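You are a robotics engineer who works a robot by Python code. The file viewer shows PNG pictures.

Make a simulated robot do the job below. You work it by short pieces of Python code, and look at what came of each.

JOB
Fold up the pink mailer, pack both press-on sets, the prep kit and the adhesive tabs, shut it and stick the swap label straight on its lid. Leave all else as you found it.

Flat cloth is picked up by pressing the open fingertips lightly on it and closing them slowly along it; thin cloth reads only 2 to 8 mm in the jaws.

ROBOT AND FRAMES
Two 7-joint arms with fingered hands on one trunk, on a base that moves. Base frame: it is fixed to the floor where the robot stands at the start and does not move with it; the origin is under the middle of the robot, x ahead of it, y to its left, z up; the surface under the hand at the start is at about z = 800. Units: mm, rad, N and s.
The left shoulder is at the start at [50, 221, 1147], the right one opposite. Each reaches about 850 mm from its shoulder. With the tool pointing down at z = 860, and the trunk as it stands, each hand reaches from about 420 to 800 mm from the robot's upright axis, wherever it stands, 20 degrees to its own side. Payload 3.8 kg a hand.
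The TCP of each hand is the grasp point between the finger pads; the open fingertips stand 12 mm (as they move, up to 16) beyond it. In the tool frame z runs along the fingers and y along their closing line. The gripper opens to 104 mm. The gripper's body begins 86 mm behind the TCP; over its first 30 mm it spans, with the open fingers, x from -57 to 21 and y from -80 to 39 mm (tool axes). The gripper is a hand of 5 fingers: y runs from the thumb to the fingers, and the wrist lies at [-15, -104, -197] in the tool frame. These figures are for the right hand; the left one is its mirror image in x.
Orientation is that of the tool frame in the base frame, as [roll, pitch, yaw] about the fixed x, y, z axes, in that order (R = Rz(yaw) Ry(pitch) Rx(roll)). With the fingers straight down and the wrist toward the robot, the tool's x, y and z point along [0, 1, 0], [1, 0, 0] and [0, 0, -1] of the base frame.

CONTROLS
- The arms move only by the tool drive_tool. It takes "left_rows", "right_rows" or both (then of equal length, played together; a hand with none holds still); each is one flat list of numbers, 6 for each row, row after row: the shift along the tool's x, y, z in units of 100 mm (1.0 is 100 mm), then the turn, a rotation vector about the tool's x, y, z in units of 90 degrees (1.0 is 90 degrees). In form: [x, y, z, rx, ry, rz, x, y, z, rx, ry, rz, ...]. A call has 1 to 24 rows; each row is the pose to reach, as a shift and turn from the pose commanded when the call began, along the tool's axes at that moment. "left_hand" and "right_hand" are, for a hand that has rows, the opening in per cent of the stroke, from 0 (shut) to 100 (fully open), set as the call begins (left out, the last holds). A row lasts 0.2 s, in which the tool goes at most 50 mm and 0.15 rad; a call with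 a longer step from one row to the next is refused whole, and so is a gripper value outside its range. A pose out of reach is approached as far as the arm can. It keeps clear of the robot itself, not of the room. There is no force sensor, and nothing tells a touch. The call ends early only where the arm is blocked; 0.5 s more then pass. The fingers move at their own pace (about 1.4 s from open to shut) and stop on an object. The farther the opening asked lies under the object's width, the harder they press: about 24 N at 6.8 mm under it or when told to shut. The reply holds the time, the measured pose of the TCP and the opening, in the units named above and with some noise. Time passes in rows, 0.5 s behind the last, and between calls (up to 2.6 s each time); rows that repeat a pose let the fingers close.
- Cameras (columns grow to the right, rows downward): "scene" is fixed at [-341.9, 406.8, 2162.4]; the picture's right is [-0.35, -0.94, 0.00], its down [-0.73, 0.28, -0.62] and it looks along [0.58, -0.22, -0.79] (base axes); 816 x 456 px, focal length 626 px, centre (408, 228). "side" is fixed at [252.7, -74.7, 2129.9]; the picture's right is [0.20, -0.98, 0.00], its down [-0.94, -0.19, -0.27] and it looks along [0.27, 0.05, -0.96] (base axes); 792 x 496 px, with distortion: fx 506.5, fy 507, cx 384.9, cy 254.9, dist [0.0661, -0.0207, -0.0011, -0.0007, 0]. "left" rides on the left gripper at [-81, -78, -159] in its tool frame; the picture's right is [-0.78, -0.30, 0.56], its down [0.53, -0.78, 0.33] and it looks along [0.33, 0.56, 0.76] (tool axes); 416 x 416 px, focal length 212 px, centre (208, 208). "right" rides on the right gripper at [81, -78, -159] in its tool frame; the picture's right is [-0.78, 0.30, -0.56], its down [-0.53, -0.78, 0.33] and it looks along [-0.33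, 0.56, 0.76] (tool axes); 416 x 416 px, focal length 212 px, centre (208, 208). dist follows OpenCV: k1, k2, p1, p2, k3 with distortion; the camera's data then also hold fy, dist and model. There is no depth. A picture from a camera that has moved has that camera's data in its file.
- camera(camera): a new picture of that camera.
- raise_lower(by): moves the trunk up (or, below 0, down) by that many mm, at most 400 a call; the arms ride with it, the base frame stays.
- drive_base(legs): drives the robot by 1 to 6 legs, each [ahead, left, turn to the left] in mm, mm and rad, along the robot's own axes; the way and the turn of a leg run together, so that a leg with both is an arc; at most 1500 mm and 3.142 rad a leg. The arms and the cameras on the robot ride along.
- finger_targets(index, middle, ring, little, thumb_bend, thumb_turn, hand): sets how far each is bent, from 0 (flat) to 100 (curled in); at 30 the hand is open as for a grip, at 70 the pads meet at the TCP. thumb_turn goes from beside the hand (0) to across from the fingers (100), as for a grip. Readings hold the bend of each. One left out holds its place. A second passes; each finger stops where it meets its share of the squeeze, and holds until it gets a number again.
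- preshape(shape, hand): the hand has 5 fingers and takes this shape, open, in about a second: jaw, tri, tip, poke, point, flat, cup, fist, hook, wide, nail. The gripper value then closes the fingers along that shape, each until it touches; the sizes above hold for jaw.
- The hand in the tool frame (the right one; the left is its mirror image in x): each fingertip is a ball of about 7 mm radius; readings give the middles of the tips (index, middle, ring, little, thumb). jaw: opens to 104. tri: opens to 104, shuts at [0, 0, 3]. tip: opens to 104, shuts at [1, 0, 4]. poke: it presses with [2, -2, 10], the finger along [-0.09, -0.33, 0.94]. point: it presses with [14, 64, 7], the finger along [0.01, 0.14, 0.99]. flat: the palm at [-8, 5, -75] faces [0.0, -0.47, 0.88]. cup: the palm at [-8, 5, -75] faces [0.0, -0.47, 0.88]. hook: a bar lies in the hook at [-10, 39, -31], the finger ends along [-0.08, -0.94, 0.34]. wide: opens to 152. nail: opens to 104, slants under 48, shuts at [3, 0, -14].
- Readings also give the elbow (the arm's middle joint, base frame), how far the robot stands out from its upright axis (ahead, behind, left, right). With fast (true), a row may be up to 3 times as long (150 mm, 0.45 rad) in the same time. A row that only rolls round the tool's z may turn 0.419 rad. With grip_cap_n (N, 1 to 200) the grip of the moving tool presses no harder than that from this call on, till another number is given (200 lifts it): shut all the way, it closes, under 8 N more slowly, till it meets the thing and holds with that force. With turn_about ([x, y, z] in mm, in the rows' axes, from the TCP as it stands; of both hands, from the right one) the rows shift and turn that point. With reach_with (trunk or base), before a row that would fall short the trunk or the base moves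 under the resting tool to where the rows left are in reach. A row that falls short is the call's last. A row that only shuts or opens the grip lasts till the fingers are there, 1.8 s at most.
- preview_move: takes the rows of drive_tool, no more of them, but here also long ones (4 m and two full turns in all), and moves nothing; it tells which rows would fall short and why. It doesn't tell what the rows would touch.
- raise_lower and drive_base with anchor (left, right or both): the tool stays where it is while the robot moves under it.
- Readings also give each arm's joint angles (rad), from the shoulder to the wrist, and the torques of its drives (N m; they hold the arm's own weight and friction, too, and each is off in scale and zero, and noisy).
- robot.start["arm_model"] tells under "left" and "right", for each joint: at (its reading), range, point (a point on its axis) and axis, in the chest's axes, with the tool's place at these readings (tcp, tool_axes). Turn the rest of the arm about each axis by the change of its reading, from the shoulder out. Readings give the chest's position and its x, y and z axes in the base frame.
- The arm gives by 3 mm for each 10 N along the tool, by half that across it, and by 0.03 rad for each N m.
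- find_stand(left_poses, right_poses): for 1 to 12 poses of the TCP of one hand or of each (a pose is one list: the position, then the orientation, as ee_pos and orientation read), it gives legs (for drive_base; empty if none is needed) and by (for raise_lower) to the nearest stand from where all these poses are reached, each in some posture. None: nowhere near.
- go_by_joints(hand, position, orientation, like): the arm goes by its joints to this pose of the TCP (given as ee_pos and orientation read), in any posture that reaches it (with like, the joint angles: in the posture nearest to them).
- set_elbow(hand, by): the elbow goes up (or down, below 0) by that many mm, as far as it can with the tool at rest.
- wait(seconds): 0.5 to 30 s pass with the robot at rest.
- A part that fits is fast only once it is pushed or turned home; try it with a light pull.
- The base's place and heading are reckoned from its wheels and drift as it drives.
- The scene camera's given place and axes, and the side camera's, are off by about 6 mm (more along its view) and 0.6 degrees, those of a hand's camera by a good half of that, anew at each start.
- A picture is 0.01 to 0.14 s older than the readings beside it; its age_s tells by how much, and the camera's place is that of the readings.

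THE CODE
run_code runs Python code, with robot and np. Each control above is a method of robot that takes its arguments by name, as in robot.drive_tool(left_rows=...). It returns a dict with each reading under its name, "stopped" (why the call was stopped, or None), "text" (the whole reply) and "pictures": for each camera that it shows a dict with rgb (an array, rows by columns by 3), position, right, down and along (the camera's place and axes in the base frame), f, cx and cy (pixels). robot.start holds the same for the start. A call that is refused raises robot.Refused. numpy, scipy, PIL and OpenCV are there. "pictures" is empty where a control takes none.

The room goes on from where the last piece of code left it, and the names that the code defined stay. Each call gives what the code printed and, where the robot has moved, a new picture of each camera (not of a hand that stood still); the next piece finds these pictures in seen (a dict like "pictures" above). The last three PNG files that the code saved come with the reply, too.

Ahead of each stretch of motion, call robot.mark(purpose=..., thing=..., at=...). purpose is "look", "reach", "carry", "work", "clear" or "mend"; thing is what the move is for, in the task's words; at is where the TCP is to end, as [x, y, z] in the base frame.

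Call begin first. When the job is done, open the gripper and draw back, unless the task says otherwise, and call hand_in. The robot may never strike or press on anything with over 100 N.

Request:
begin()

```text
The code runs in /workdir/runs/start0.
clock: 0.0
left_ee_pos: [582.7, -41.3, 1063.3]
left_orientation: [-3.141, 0.001, 1.57]
left_opening: 103.5
left_shape: jaw
left_bend: [30.0, 30.0, 30.0, 30.0, 30.0, 97.0]
left_fingertips: [[-5.3, 58.0, 2.9], [10.9, 58.7, 3.7], [27.5, 60.5, 0.2], [42.4, 56.7, -19.1], [0.1, -59.3, 1.4]]
left_joint angles: [1.833, 0.241, -1.395, 1.435, -2.08, 1.538, -1.986]
left_joint torques: [15.75, 1.53, 5.79, 0.72, -0.78, -0.6, 0.34]
left_elbow: [338.2, 264.1, 1188.1]
right_ee_pos: [349.4, -365.8, 1054.1]
right_orientation: [3.141, 0.0, 1.57]
right_opening: 103.5
right_shape: jaw
right_bend: [30.0, 30.0, 30.0, 30.0, 30.0, 97.0]
right_fingertips: [[5.9, 58.1, 3.2], [-11.0, 58.4, 3.9], [-28.6, 58.3, 0.3], [-42.7, 57.7, -18.6], [0.6, -59.1, 1.6]]
right_joint angles: [0.962, 2.365, -0.665, 2.435, 1.918, -0.764, 0.367]
right_joint torques: [1.3, 5.86, 6.79, -3.38, -0.15, 0.66, -0.05]
right_elbow: [-76.7, -437.0, 1296.0]
trunk travel left (down, up): [-225.0, 231.0]
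robot x, y, heading: [-0.7, -1.7, 0.002]
stands out: [659.0, 316.0, 331.0, 513.0]
chest position: [11.5, -0.7, 1151.6]
chest axes: [[0.99, 0.0, -0.141], [0.0, 1.0, 0.0001], [0.141, -0.0001, 0.99]]
at 0 s; pictures: scene, right, left, side
```

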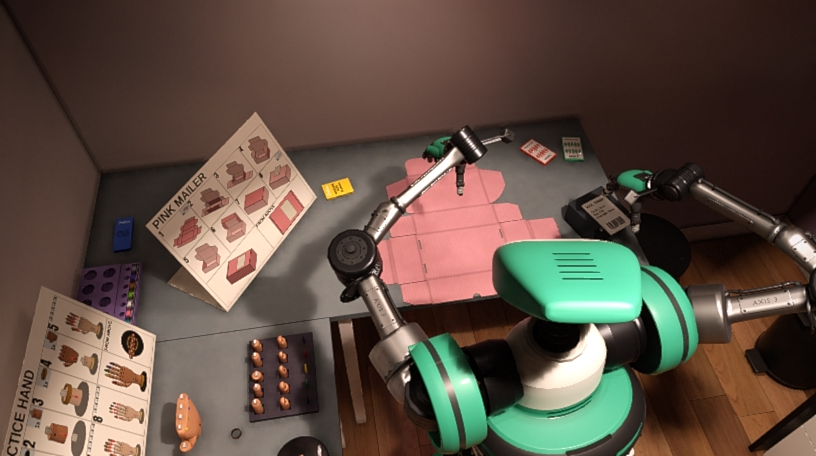

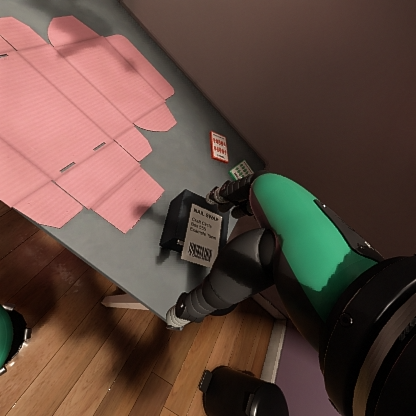

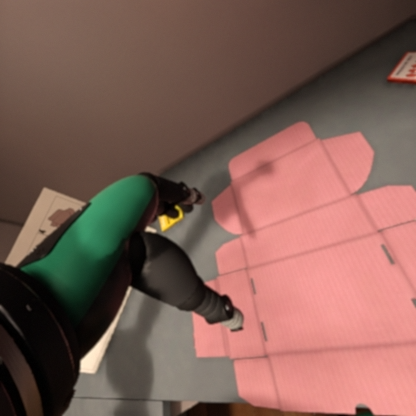

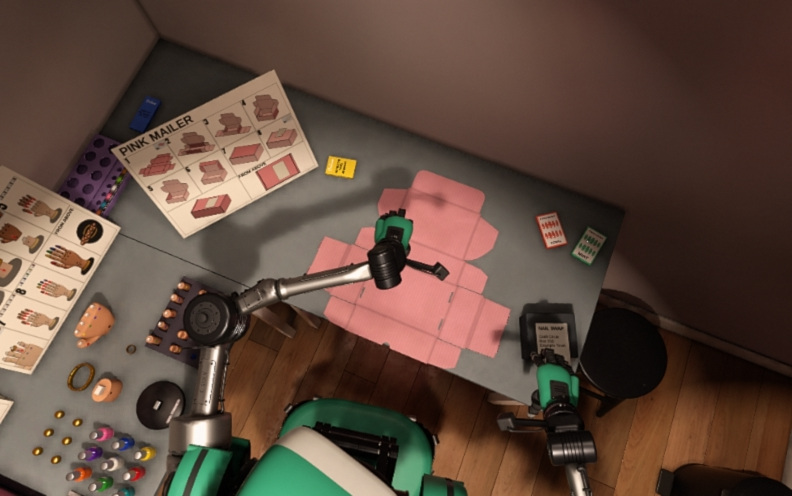

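```python
from PIL import Image
import cv2, os
print(os.getcwd())
P=robot.start['pictures']
for k,v in P.items():
    print(k,{a:(b if a!='rgb' else b.shape) for a,b in v.items()})
def crop(img,box,s,name):
    im=Image.fromarray(img).crop(box); im=im.resize((int(im.width*s),int(im.height*s)),Image.LANCZOS); im.save(name)
crop(P['scene']['rgb'],(135,100,335,320),5,'a.png')
crop(P['side']['rgb'],(100,60,330,250),5,'b.png')
crop(P['side']['rgb'],(290,140,630,400),4,'c.png')
print(robot.start.keys())
print(robot.start['arm_model'])
```

```text
/workdir/runs/start0
scene {'position': array([-341.9,  406.8, 2162.4]), 'right': array([-0.3543, -0.9351,  0.    ]), 'down': array([-0.7341,  0.2781, -0.6195]), 'along': array([ 0.5793, -0.2195, -0.785 ]), 'f': 626.4, 'cx': 408.0, 'cy': 228.0, 'age_s': 0.03, 'rgb': (456, 816, 3)}
right {'position': array([ 270.9, -285.3, 1212.9]), 'right': array([ 0.2952, -0.7756,  0.5578]), 'down': array([-0.7778, -0.5343, -0.3311]), 'along': array([ 0.5549, -0.3361, -0.761 ]), 'f': 212.3, 'cx': 208.0, 'cy': 208.0, 'age_s': 0.044, 'rgb': (416, 416, 3)}
left {'position': array([ 504.1, -123.5, 1221.4]), 'right': array([-0.2968, -0.7765, -0.556 ]), 'down': array([-0.776 ,  0.5354, -0.3334]), 'along': array([ 0.5565,  0.3325, -0.7614]), 'f': 212.3, 'cx': 208.0, 'cy': 208.0, 'age_s': 0.023, 'rgb': (416, 416, 3)}
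side {'position': array([ 252.7,  -74.7, 2129.9]), 'right': array([ 0.1967, -0.9805,  0.    ]), 'down': array([-0.9427, -0.1892, -0.2749]), 'along': array([ 0.2695,  0.0541, -0.9615]), 'f': 506.5, 'cx': 384.9, 'cy': 254.9, 'fy': 507.0, 'dist': array([ 0.0661, -0.0207, -0.0011, -0.0007,  0.    ]), 'model': 'radial', 'age_s': 0.024, 'rgb': (496, 792, 3)}
dict_keys(['stopped', 'text', 'clock', 'left_ee_pos', 'left_orientation', 'left_opening', 'left_shape', 'left_bend', 'left_fingertips', 'left_joint angles', 'left_joint torques', 'left_elbow', 'right_ee_pos', 'right_orientation', 'right_opening', 'right_shape', 'right_bend', 'right_fingertips', 'right_joint angles', 'right_joint torques', 'right_elbow', 'trunk travel left (down, up)', 'robot x, y, heading', 'stands out', 'chest position', 'chest axes', 'pictures', 'arm_model'])
{'left': {'at': [1.83277, 0.2412, -1.39469, 1.43396, -2.07956, 1.53764, -1.98601], 'range': [[-1.15192, 2.96706], [-0.40143, 2.56563], [-2.56563, 2.56563], [0.03491, 2.51327], [-2.86234, 2.86234], [-2.00713, 2.00713], [-3.00197, 3.00197]], 'point': [[39.7, 152.2, 0.2], [39.7, 221.2, 0.2], [121.9, 242.1, 22.3], [319.0, 262.7, 80.5], [378.1, 177.6, 114.5], [446.7, -26.4, 173.0], [485.7, -26.4, 134.2]], 'axis': [[0.0, -1.0, 0.0001], [-0.2593, 0.0001, 0.9658], [-0.9379, -0.2388, -0.2517], [0.2957, -0.1702, -0.94], [-0.308, 0.9145, -0.2624], [0.6457, 0.4035, 0.6482], [-0.7085, 0.0001, 0.7057]], 'slides': [False, False, False, False, False, False, False], 'tcp': [578.0, -41.4, -7.5], 'tool_axes': [[0.0001, 1.0, -0.0001], [0.99, -0.0001, 0.1411], [0.1411, -0.0001, -0.99]]}, 'right': {'at': [0.96185, 2.36492, -0.6648, 2.43561, 1.91847, -0.76428, 0.36634], 'range': [[-1.15192, 2.96706], [-0.40143, 2.56563], [-2.56563, 2.56563], [0.03491, 2.51327], [-2.86234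, 2.86234], [-2.00713, 2.00713], [-3.00197, 3.00197]], 'point': [[39.7, -152.0, 0.2], [39.7, -221.0, 0.3], [-11.5, -282.4, 36.0], [-107.3, -438.7, 131.2], [1.1, -436.0, 142.5], [216.8, -380.7, 130.9], [255.8, -380.7, 92.1]], 'axis': [[0.0, -1.0, 0.0001], [-0.5718, -0.0001, -0.8204], [-0.5851, -0.7009, 0.4079], [-0.0998, 0.5614, 0.8215], [0.9674, 0.2479, -0.0519], [0.2529, -0.9336, 0.254], [0.7084, -0.0001, -0.7058]], 'slides': [False, False, False, False, False, False, False], 'tcp': [348.1, -365.8, -49.6], 'tool_axes': [[0.0, 1.0, -0.0002], [0.99, 0.0, 0.141], [0.141, -0.0002, -0.99]]}}
at 0 s; pictures: a.png, b.png, c.png
```

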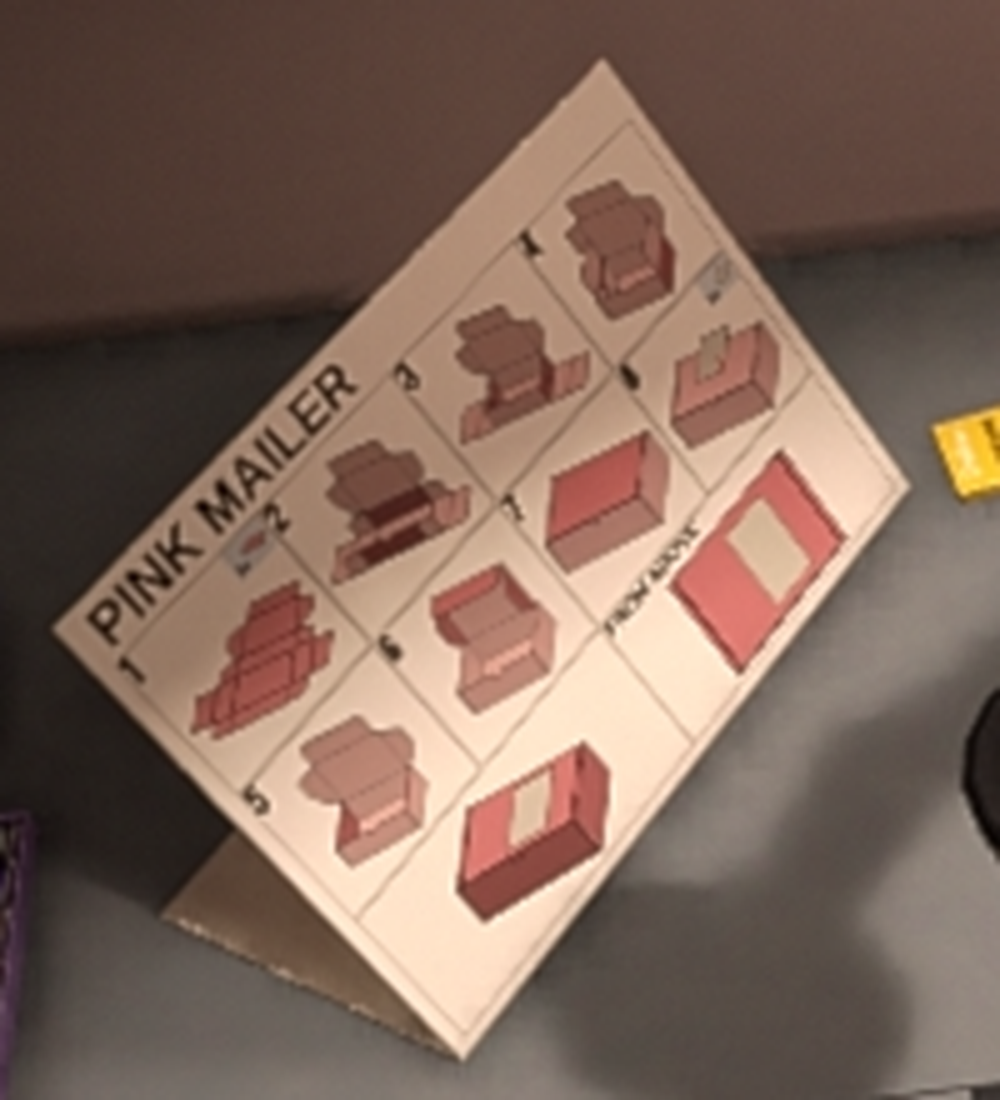

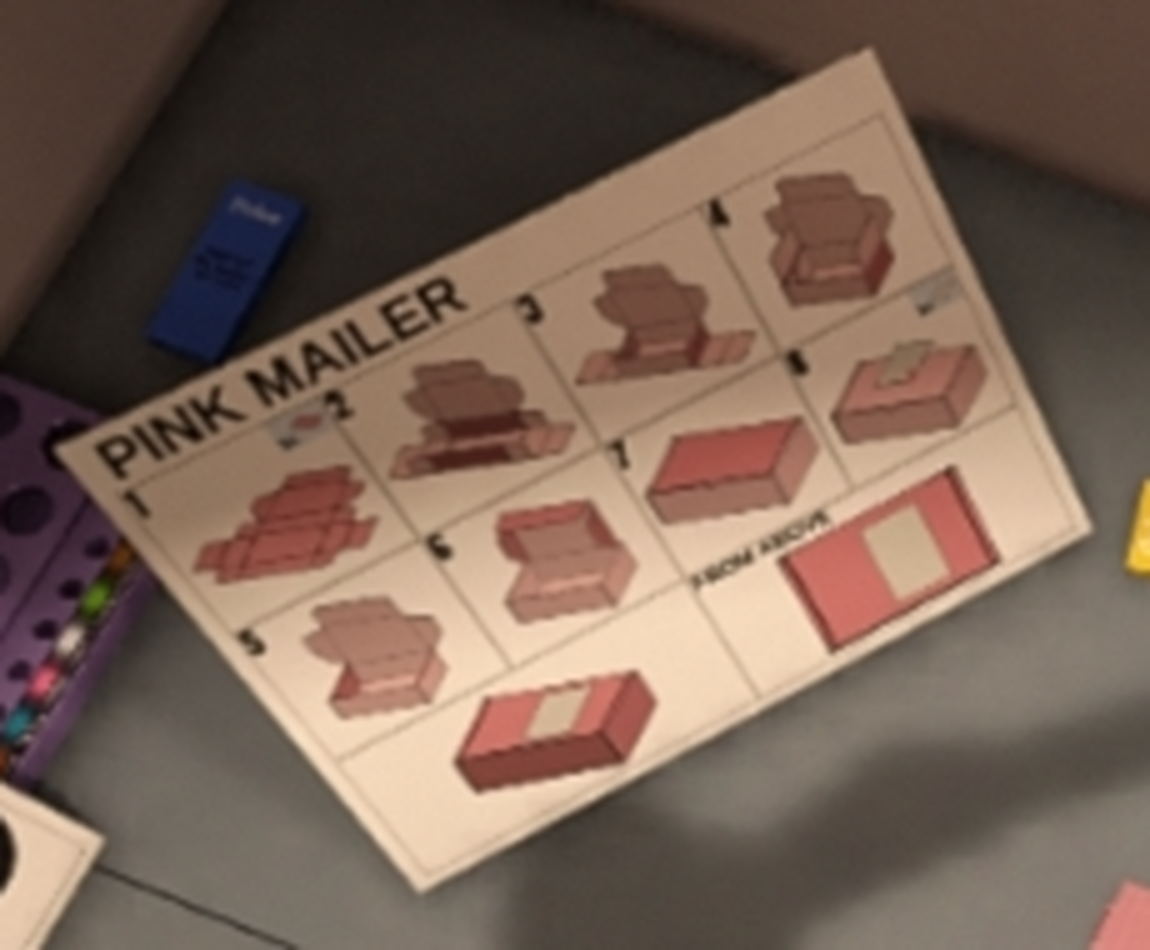

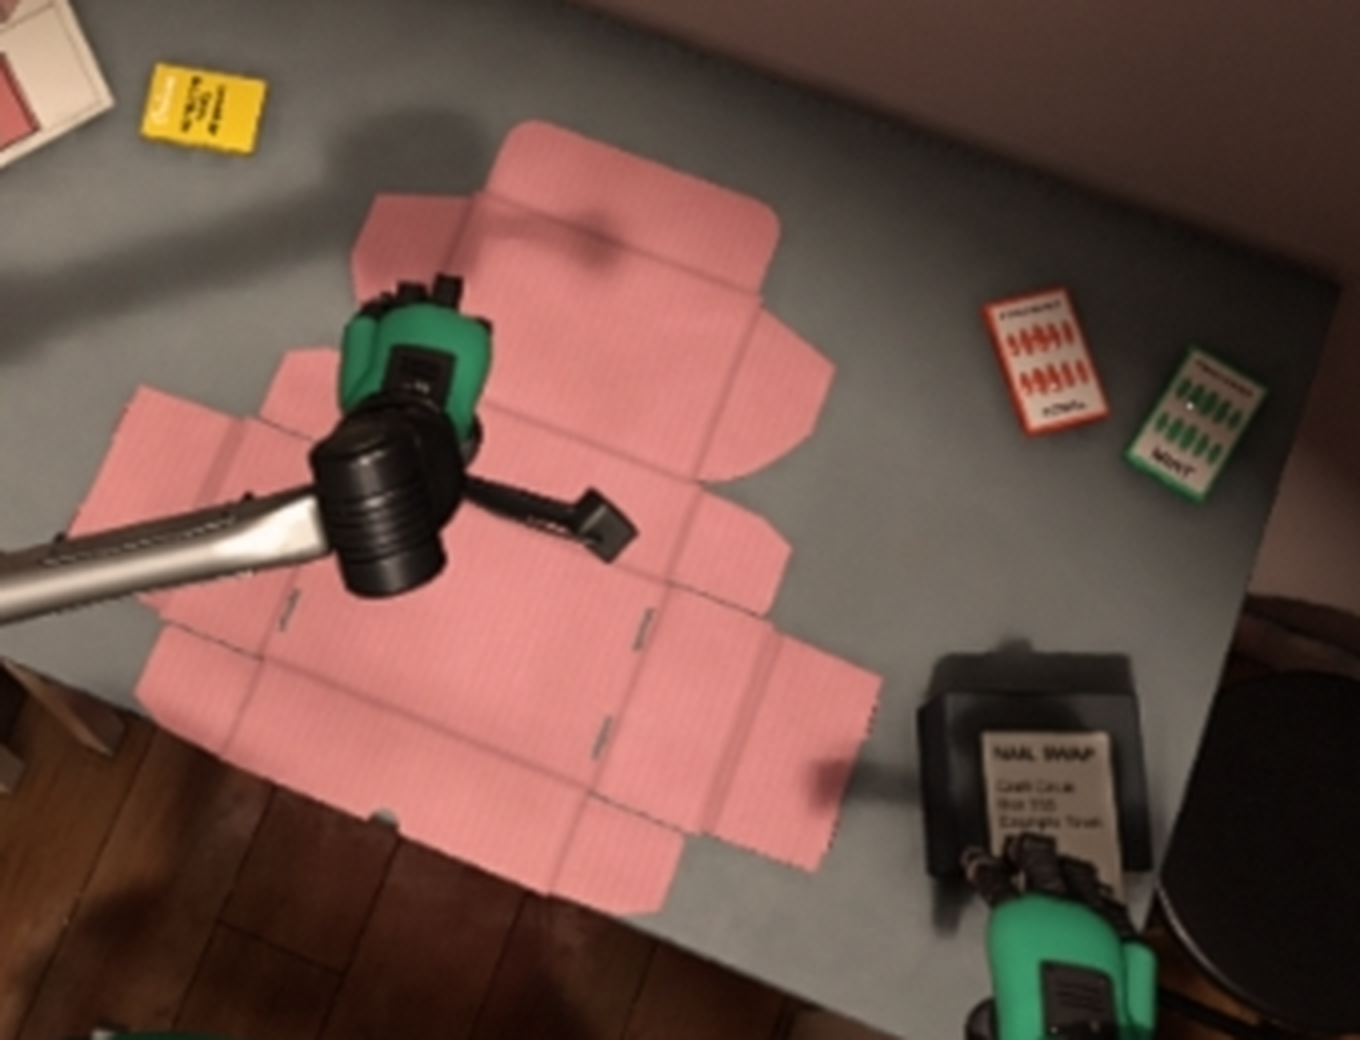

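```python
def grab(cam,n=6):
    ims=[];
    for i in range(n):
        r=robot.camera(camera=cam); p=r['pictures'][cam]; ims.append(p['rgb'].astype(np.float32))
    p=dict(p); p['rgb']=np.clip(np.mean(ims,0),0,255).astype(np.uint8); return p
def proj(c,X):
    X=np.asarray(X,float); d=X-c['position']
    x=d@c['right']/(d@c['along']); y=d@c['down']/(d@c['along'])
    if 'dist' in c:
        k1,k2,p1,p2,k3=c['dist']; r2=x*x+y*y; s=1+k1*r2+k2*r2**2+k3*r2**3
        x,y=x*s+2*p1*x*y+p2*(r2+2*x*x), y*s+p1*(r2+2*y*y)+2*p2*x*y
    return np.stack([c['f']*x+c['cx'], c.get('fy',c['f'])*y+c['cy']],-1)
def ray(c,uv):
    u,v=uv; x=(u-c['cx'])/c['f']; y=(v-c['cy'])/c.get('fy',c['f'])
    if 'dist' in c:
        K=np.array([[c['f'],0,c['cx']],[0,c['fy'],c['cy']],[0,0,1.]])
        x,y=cv2.undistortPoints(np.array([[[u,v]]],float),K,c['dist'])[0,0]
    d=c['along']+x*c['right']+y*c['down']; return d/np.linalg.norm(d)
def onz(c,uv,z):
    d=ray(c,uv); return c['position']+d*(z-c['position'][2])/d[2]
def tri(obs):
    A=np.zeros((3,3));b=np.zeros(3)
    for c,uv in obs:
        d=ray(c,uv);M=np.eye(3)-np.outer(d,d);A+=M;b+=M@c['position']
    X=np.linalg.solve(A,b); return X,[np.round(proj(c,X)-uv,1) for c,uv in obs]
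def ortho(c,x0,x1,y0,y1,z,s=2,grid=50,name=None):
    # image up = +x, left = +y
    xs=x1-(np.arange(int((x1-x0)*s))+.5)/s; ys=y1-(np.arange(int((y1-y0)*s))+.5)/s
    X,Y=np.meshgrid(xs,ys,indexing='ij'); Pw=np.stack([X,Y,np.full_like(X,z)],-1)
    uv=proj(c,Pw).astype(np.float32)-0.5
    im=cv2.remap(c['rgb'],uv[...,0],uv[...,1],cv2.INTER_CUBIC)
    if grid:
        for x in np.arange(np.ceil(x0/grid)*grid,x1,grid):
            r=int((x1-x)*s); cv2.line(im,(0,r),(12,r),(255,255,0),1); cv2.putText(im,str(int(x)),(14,r+4),0,.4,(255,255,0),1)
            for y in np.arange(np.ceil(y0/grid)*grid,y1,grid):
                cv2.drawMarker(im,(int((y1-y)*s),r),(0,255,255),0,5,1)
        for y in np.arange(np.ceil(y0/grid)*grid,y1,grid):
            q=int((y1-y)*s); cv2.putText(im,str(int(y)),(q-12,12),0,.4,(255,255,0),1)
    if name: Image.fromarray(im).save(name)
    return im
S0=grab('side',10); C0=grab('scene',10); L0=grab('left',6); R0=grab('right',6)
ortho(S0,200,900,-600,900,800,s=1,grid=100,name='a.png')
ortho(C0,200,900,-600,900,800,s=1,grid=100,name='b.png')
im=np.hstack([cv2.resize(L0['rgb'],None,fx=2.2,fy=2.2,interpolation=cv2.INTER_CUBIC),cv2.resize(R0['rgb'],None,fx=2.2,fy=2.2,interpolation=cv2.INTER_CUBIC)])
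Image.fromarray(im).save('c.png')
```

```text
at 0 s; pictures: a.png, b.png, c.png
```

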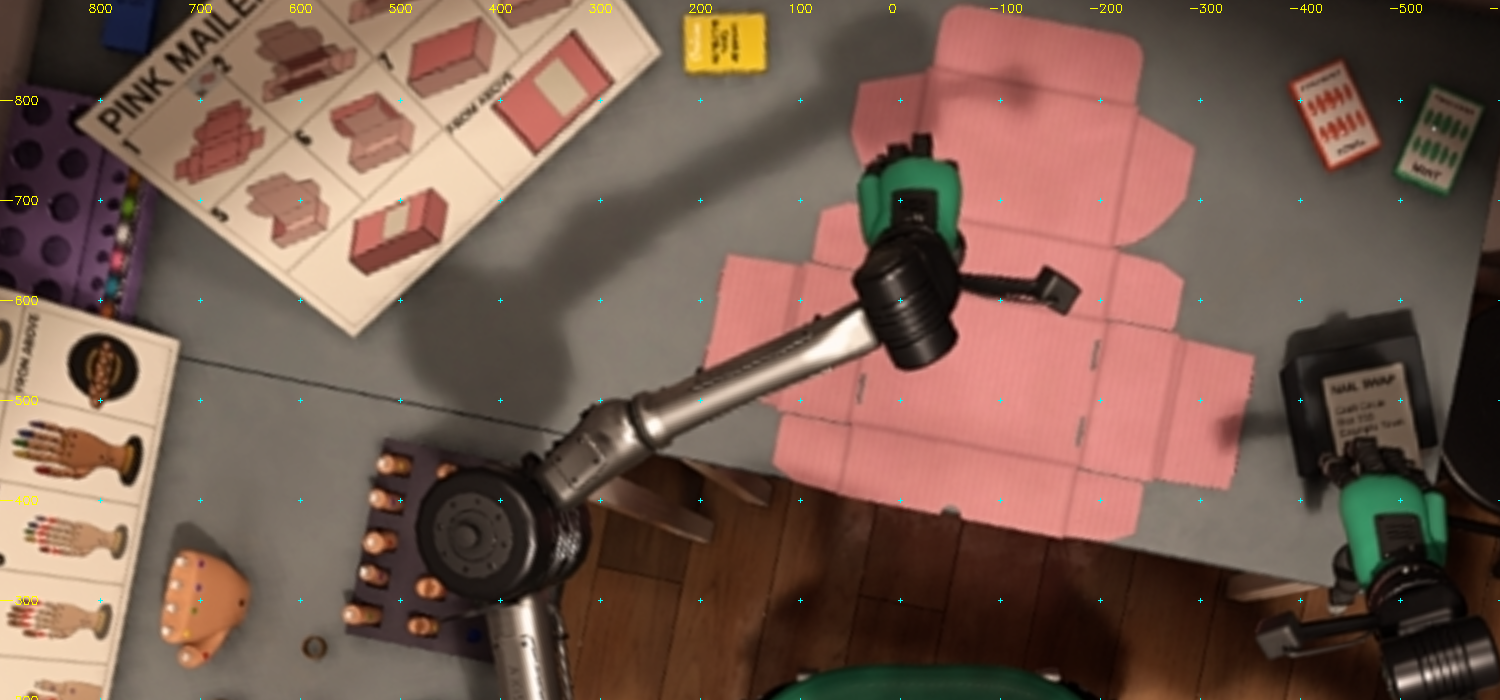

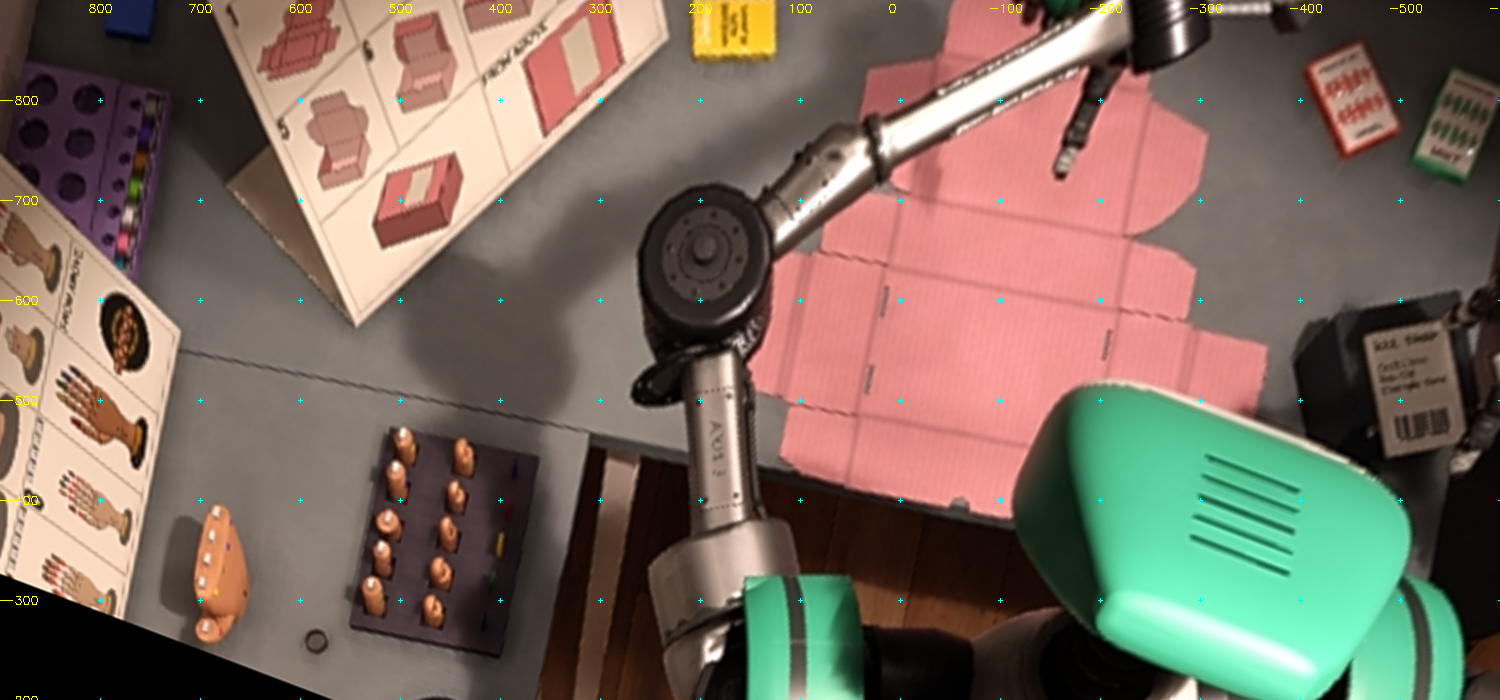

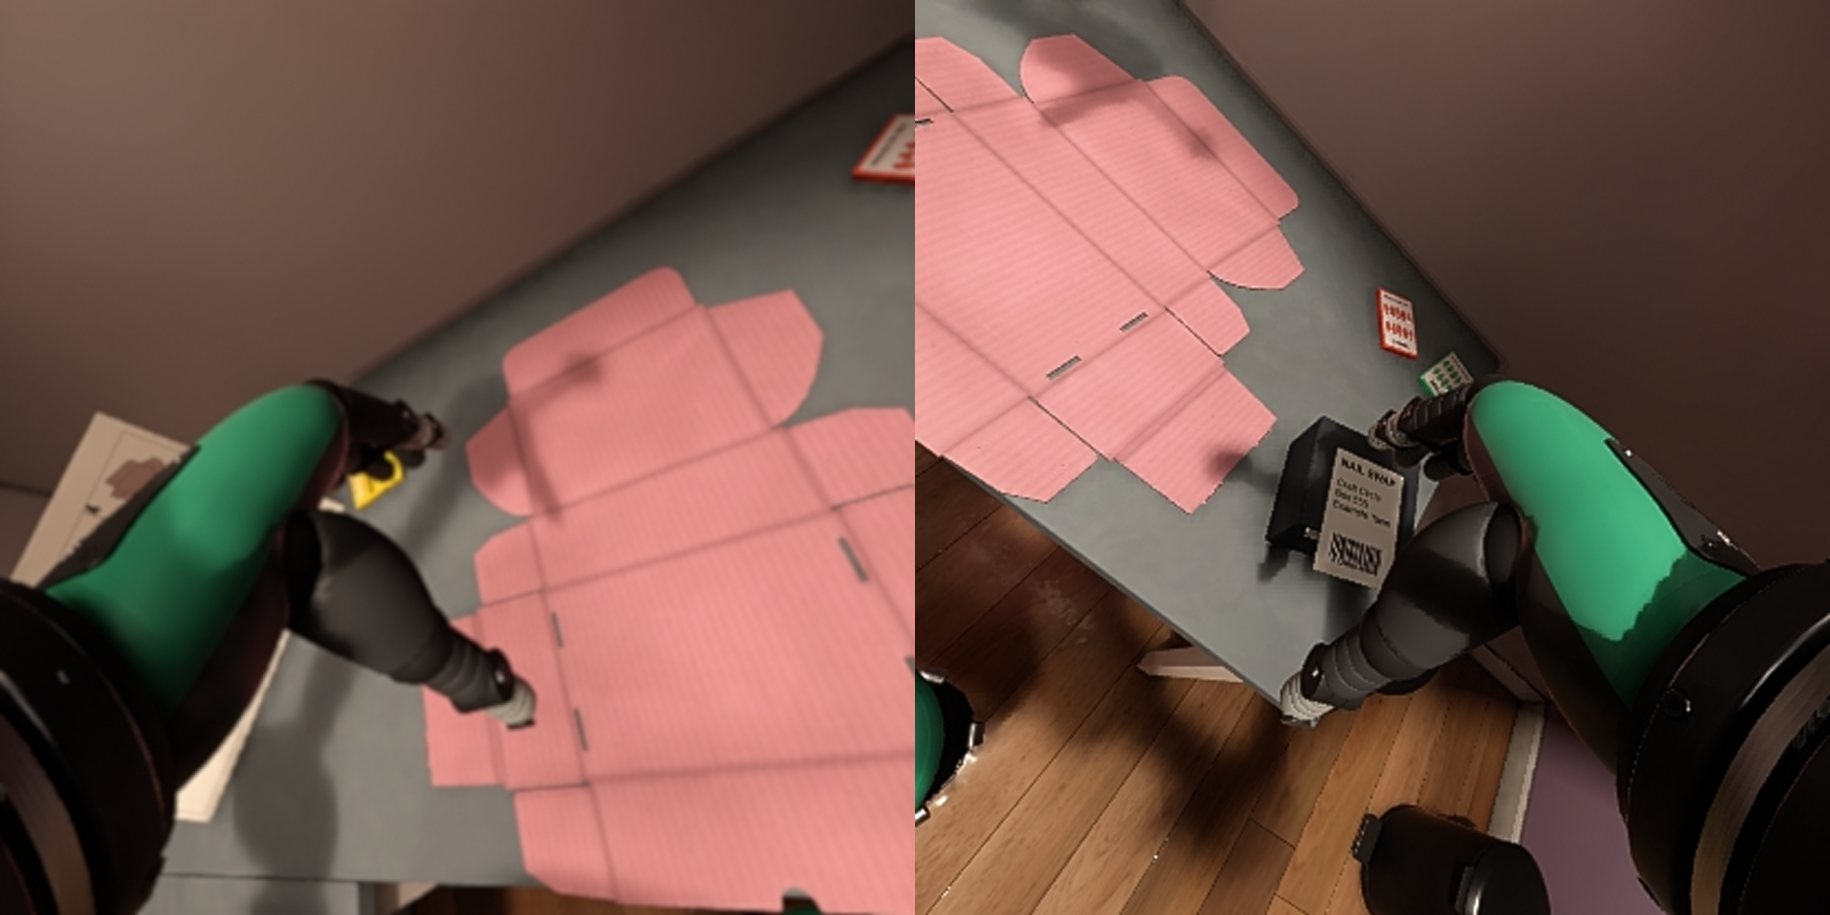

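```python
def rect(img,quad,W,H):
    M=cv2.getPerspectiveTransform(np.float32(quad)-0.5,np.float32([[0,0],[W,0],[W,H],[0,H]]))
    return cv2.warpPerspective(img,M,(W,H),flags=cv2.INTER_LANCZOS4)
qa=[(135+52/5,100+628/5),(135+603/5,100+58/5),(135+910/5,100+487/5),(135+465/5,100+1060/5)]
qb=[(100+54/5,60+445/5),(100+870/5,60+47/5),(100+1092/5,60+530/5),(100+420/5,60+893/5)]
Image.fromarray(rect(C0['rgb'],qa,1500,1060)).save('a.png')
Image.fromarray(rect(S0['rgb'],qb,1500,1060)).save('b.png')
def cr(img,box,s): 
    x0,y0,x1,y1=box; return cv2.resize(img[y0:y1,x0:x1],None,fx=s,fy=s,interpolation=cv2.INTER_LANCZOS4)
t=[cr(S0['rgb'],(120,90,170,140),9),np.rot90(cr(S0['rgb'],(316,142,366,192),9),-1),cr(C0['rgb'],(98,210,148,260),9),np.rot90(cr(C0['rgb'],(313,165,363,215),9),-1)]
Image.fromarray(np.hstack(t)).save('c.png')
for a,b in zip(qa,qb): print(tri([(C0,a),(S0,b)]))
```

```text
(array([ 672.76821713,  643.58770428, 1072.39799187]), [array([1.1, 0.7]), array([-0.9, -1. ])])
(array([ 944.77832091,  334.28910371, 1083.73376938]), [array([1.2, 0.9]), array([-1. , -1.5])])
(array([836.53737719, 233.75260162, 826.61572998]), [array([0.5, 0.3]), array([-0.3, -0.4])])
(array([559.85191881, 539.75041709, 816.93795417]), [array([0.6, 0.3]), array([-0.4, -0.5])])
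at 0 s; pictures: a.png, b.png, c.png
```

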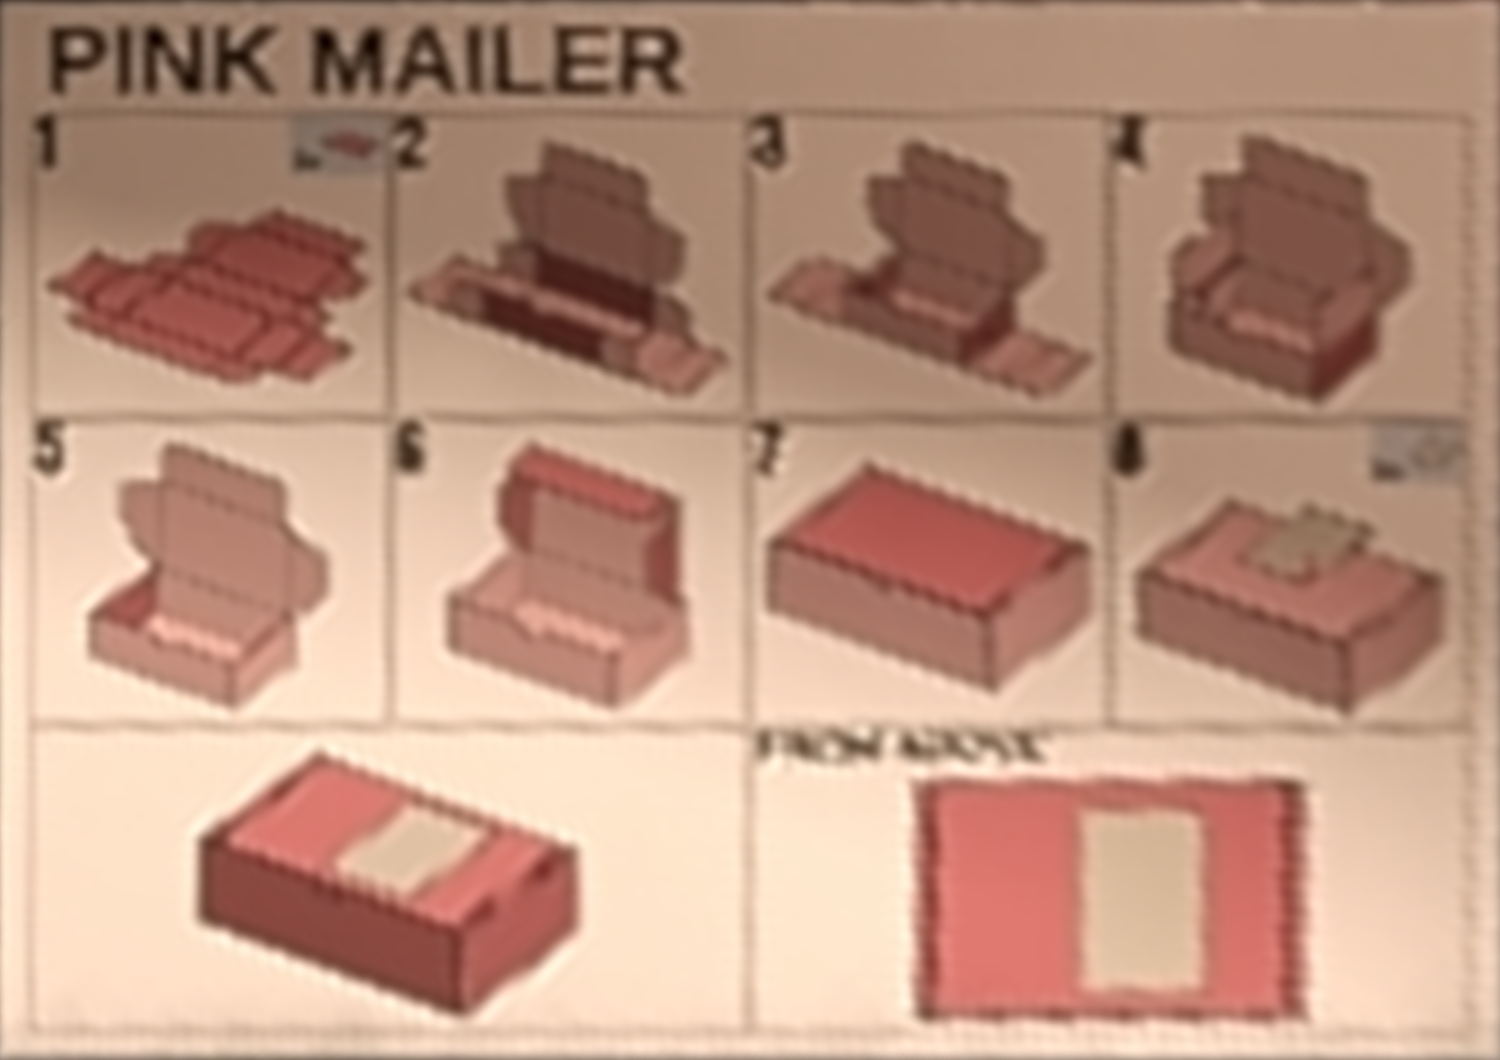

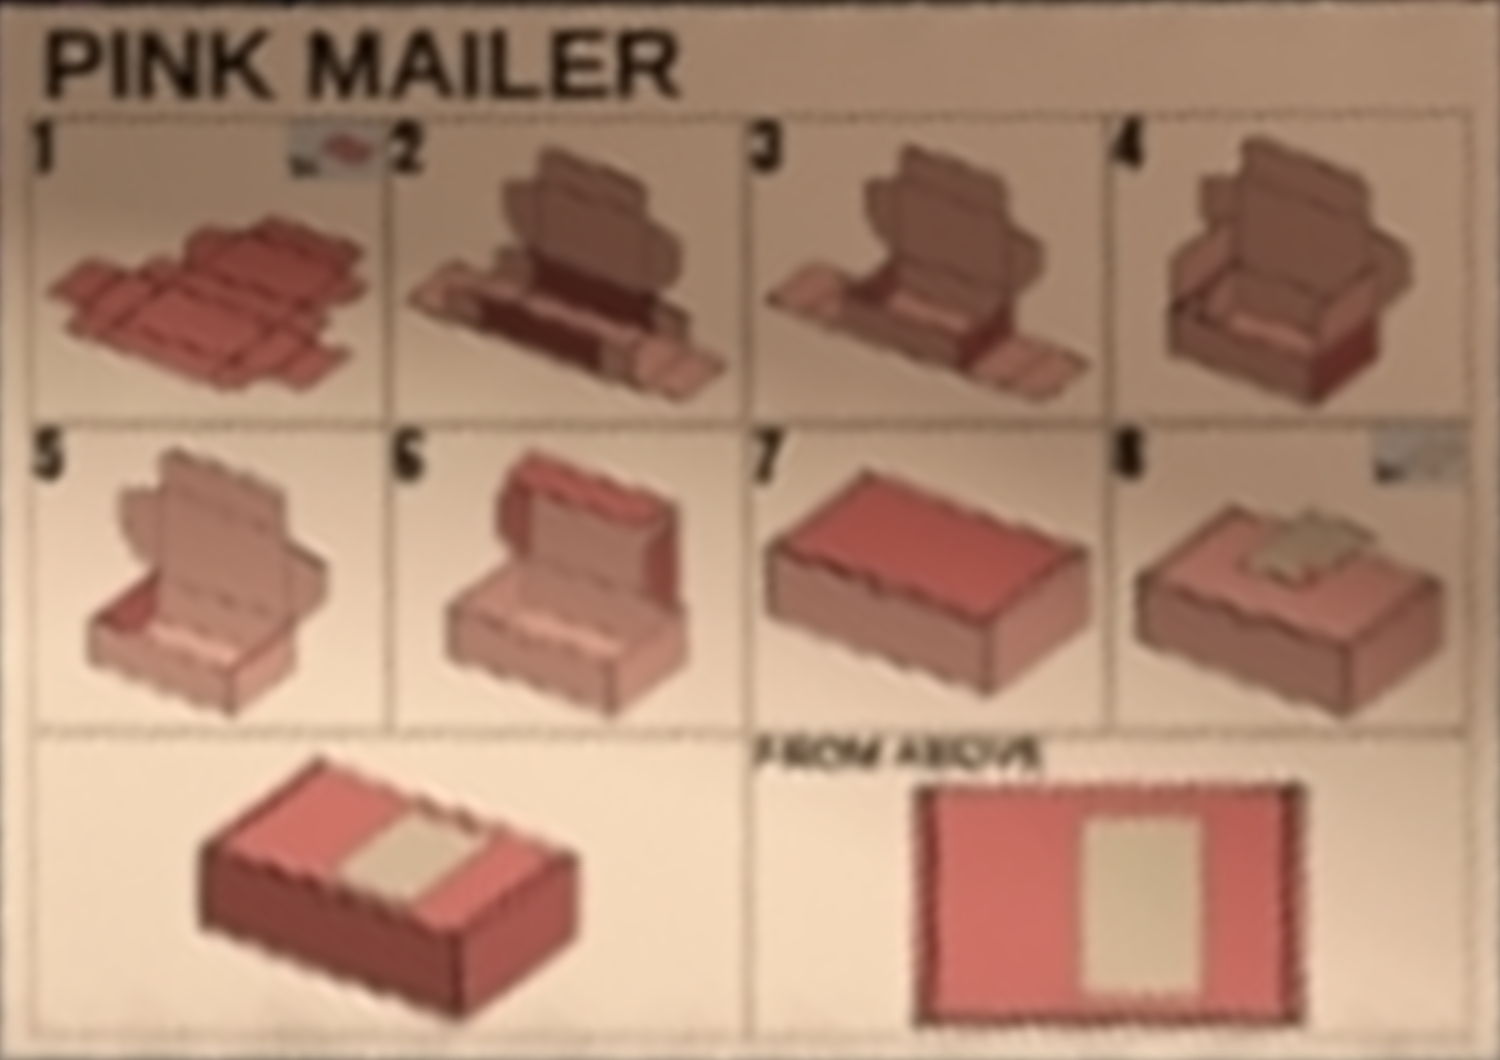

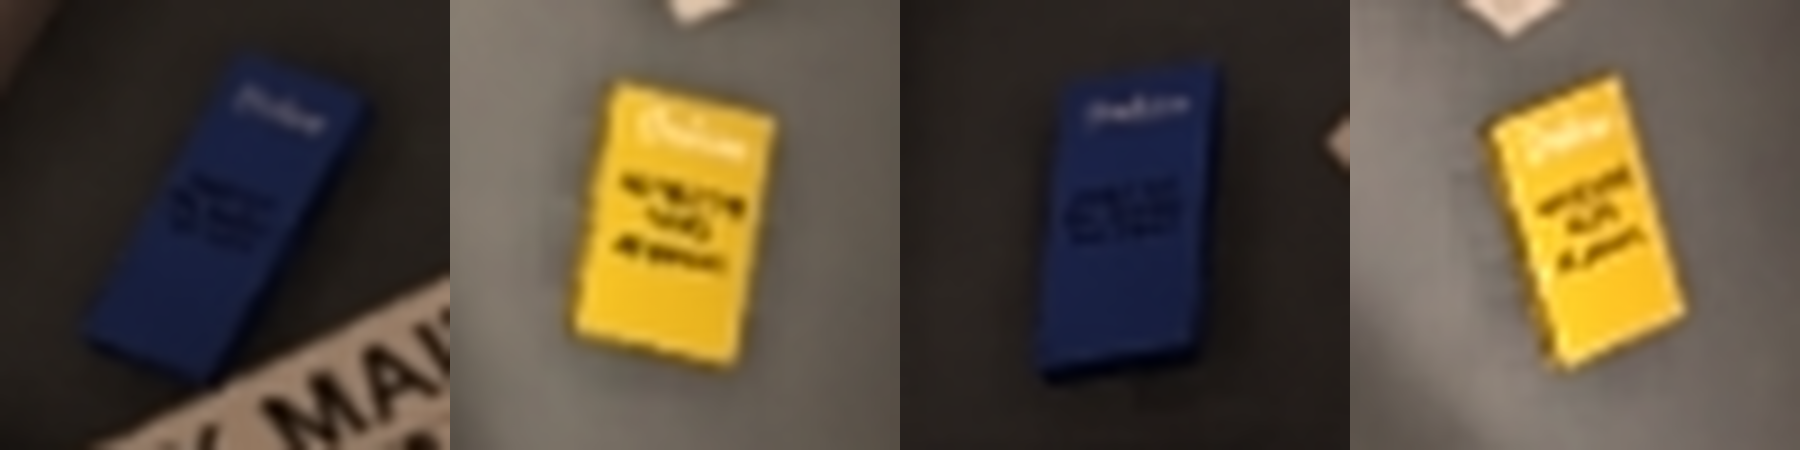

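```python
ortho(S0,330,930,-400,230,800,s=2.2,grid=50,name='a.png')
ortho(R0,330,930,-400,230,800,s=2.2,grid=50,name='b.png')
ortho(L0,330,930,-400,230,800,s=2.2,grid=50,name='c.png')
```

```text
at 0 s; pictures: a.png, b.png, c.png
```

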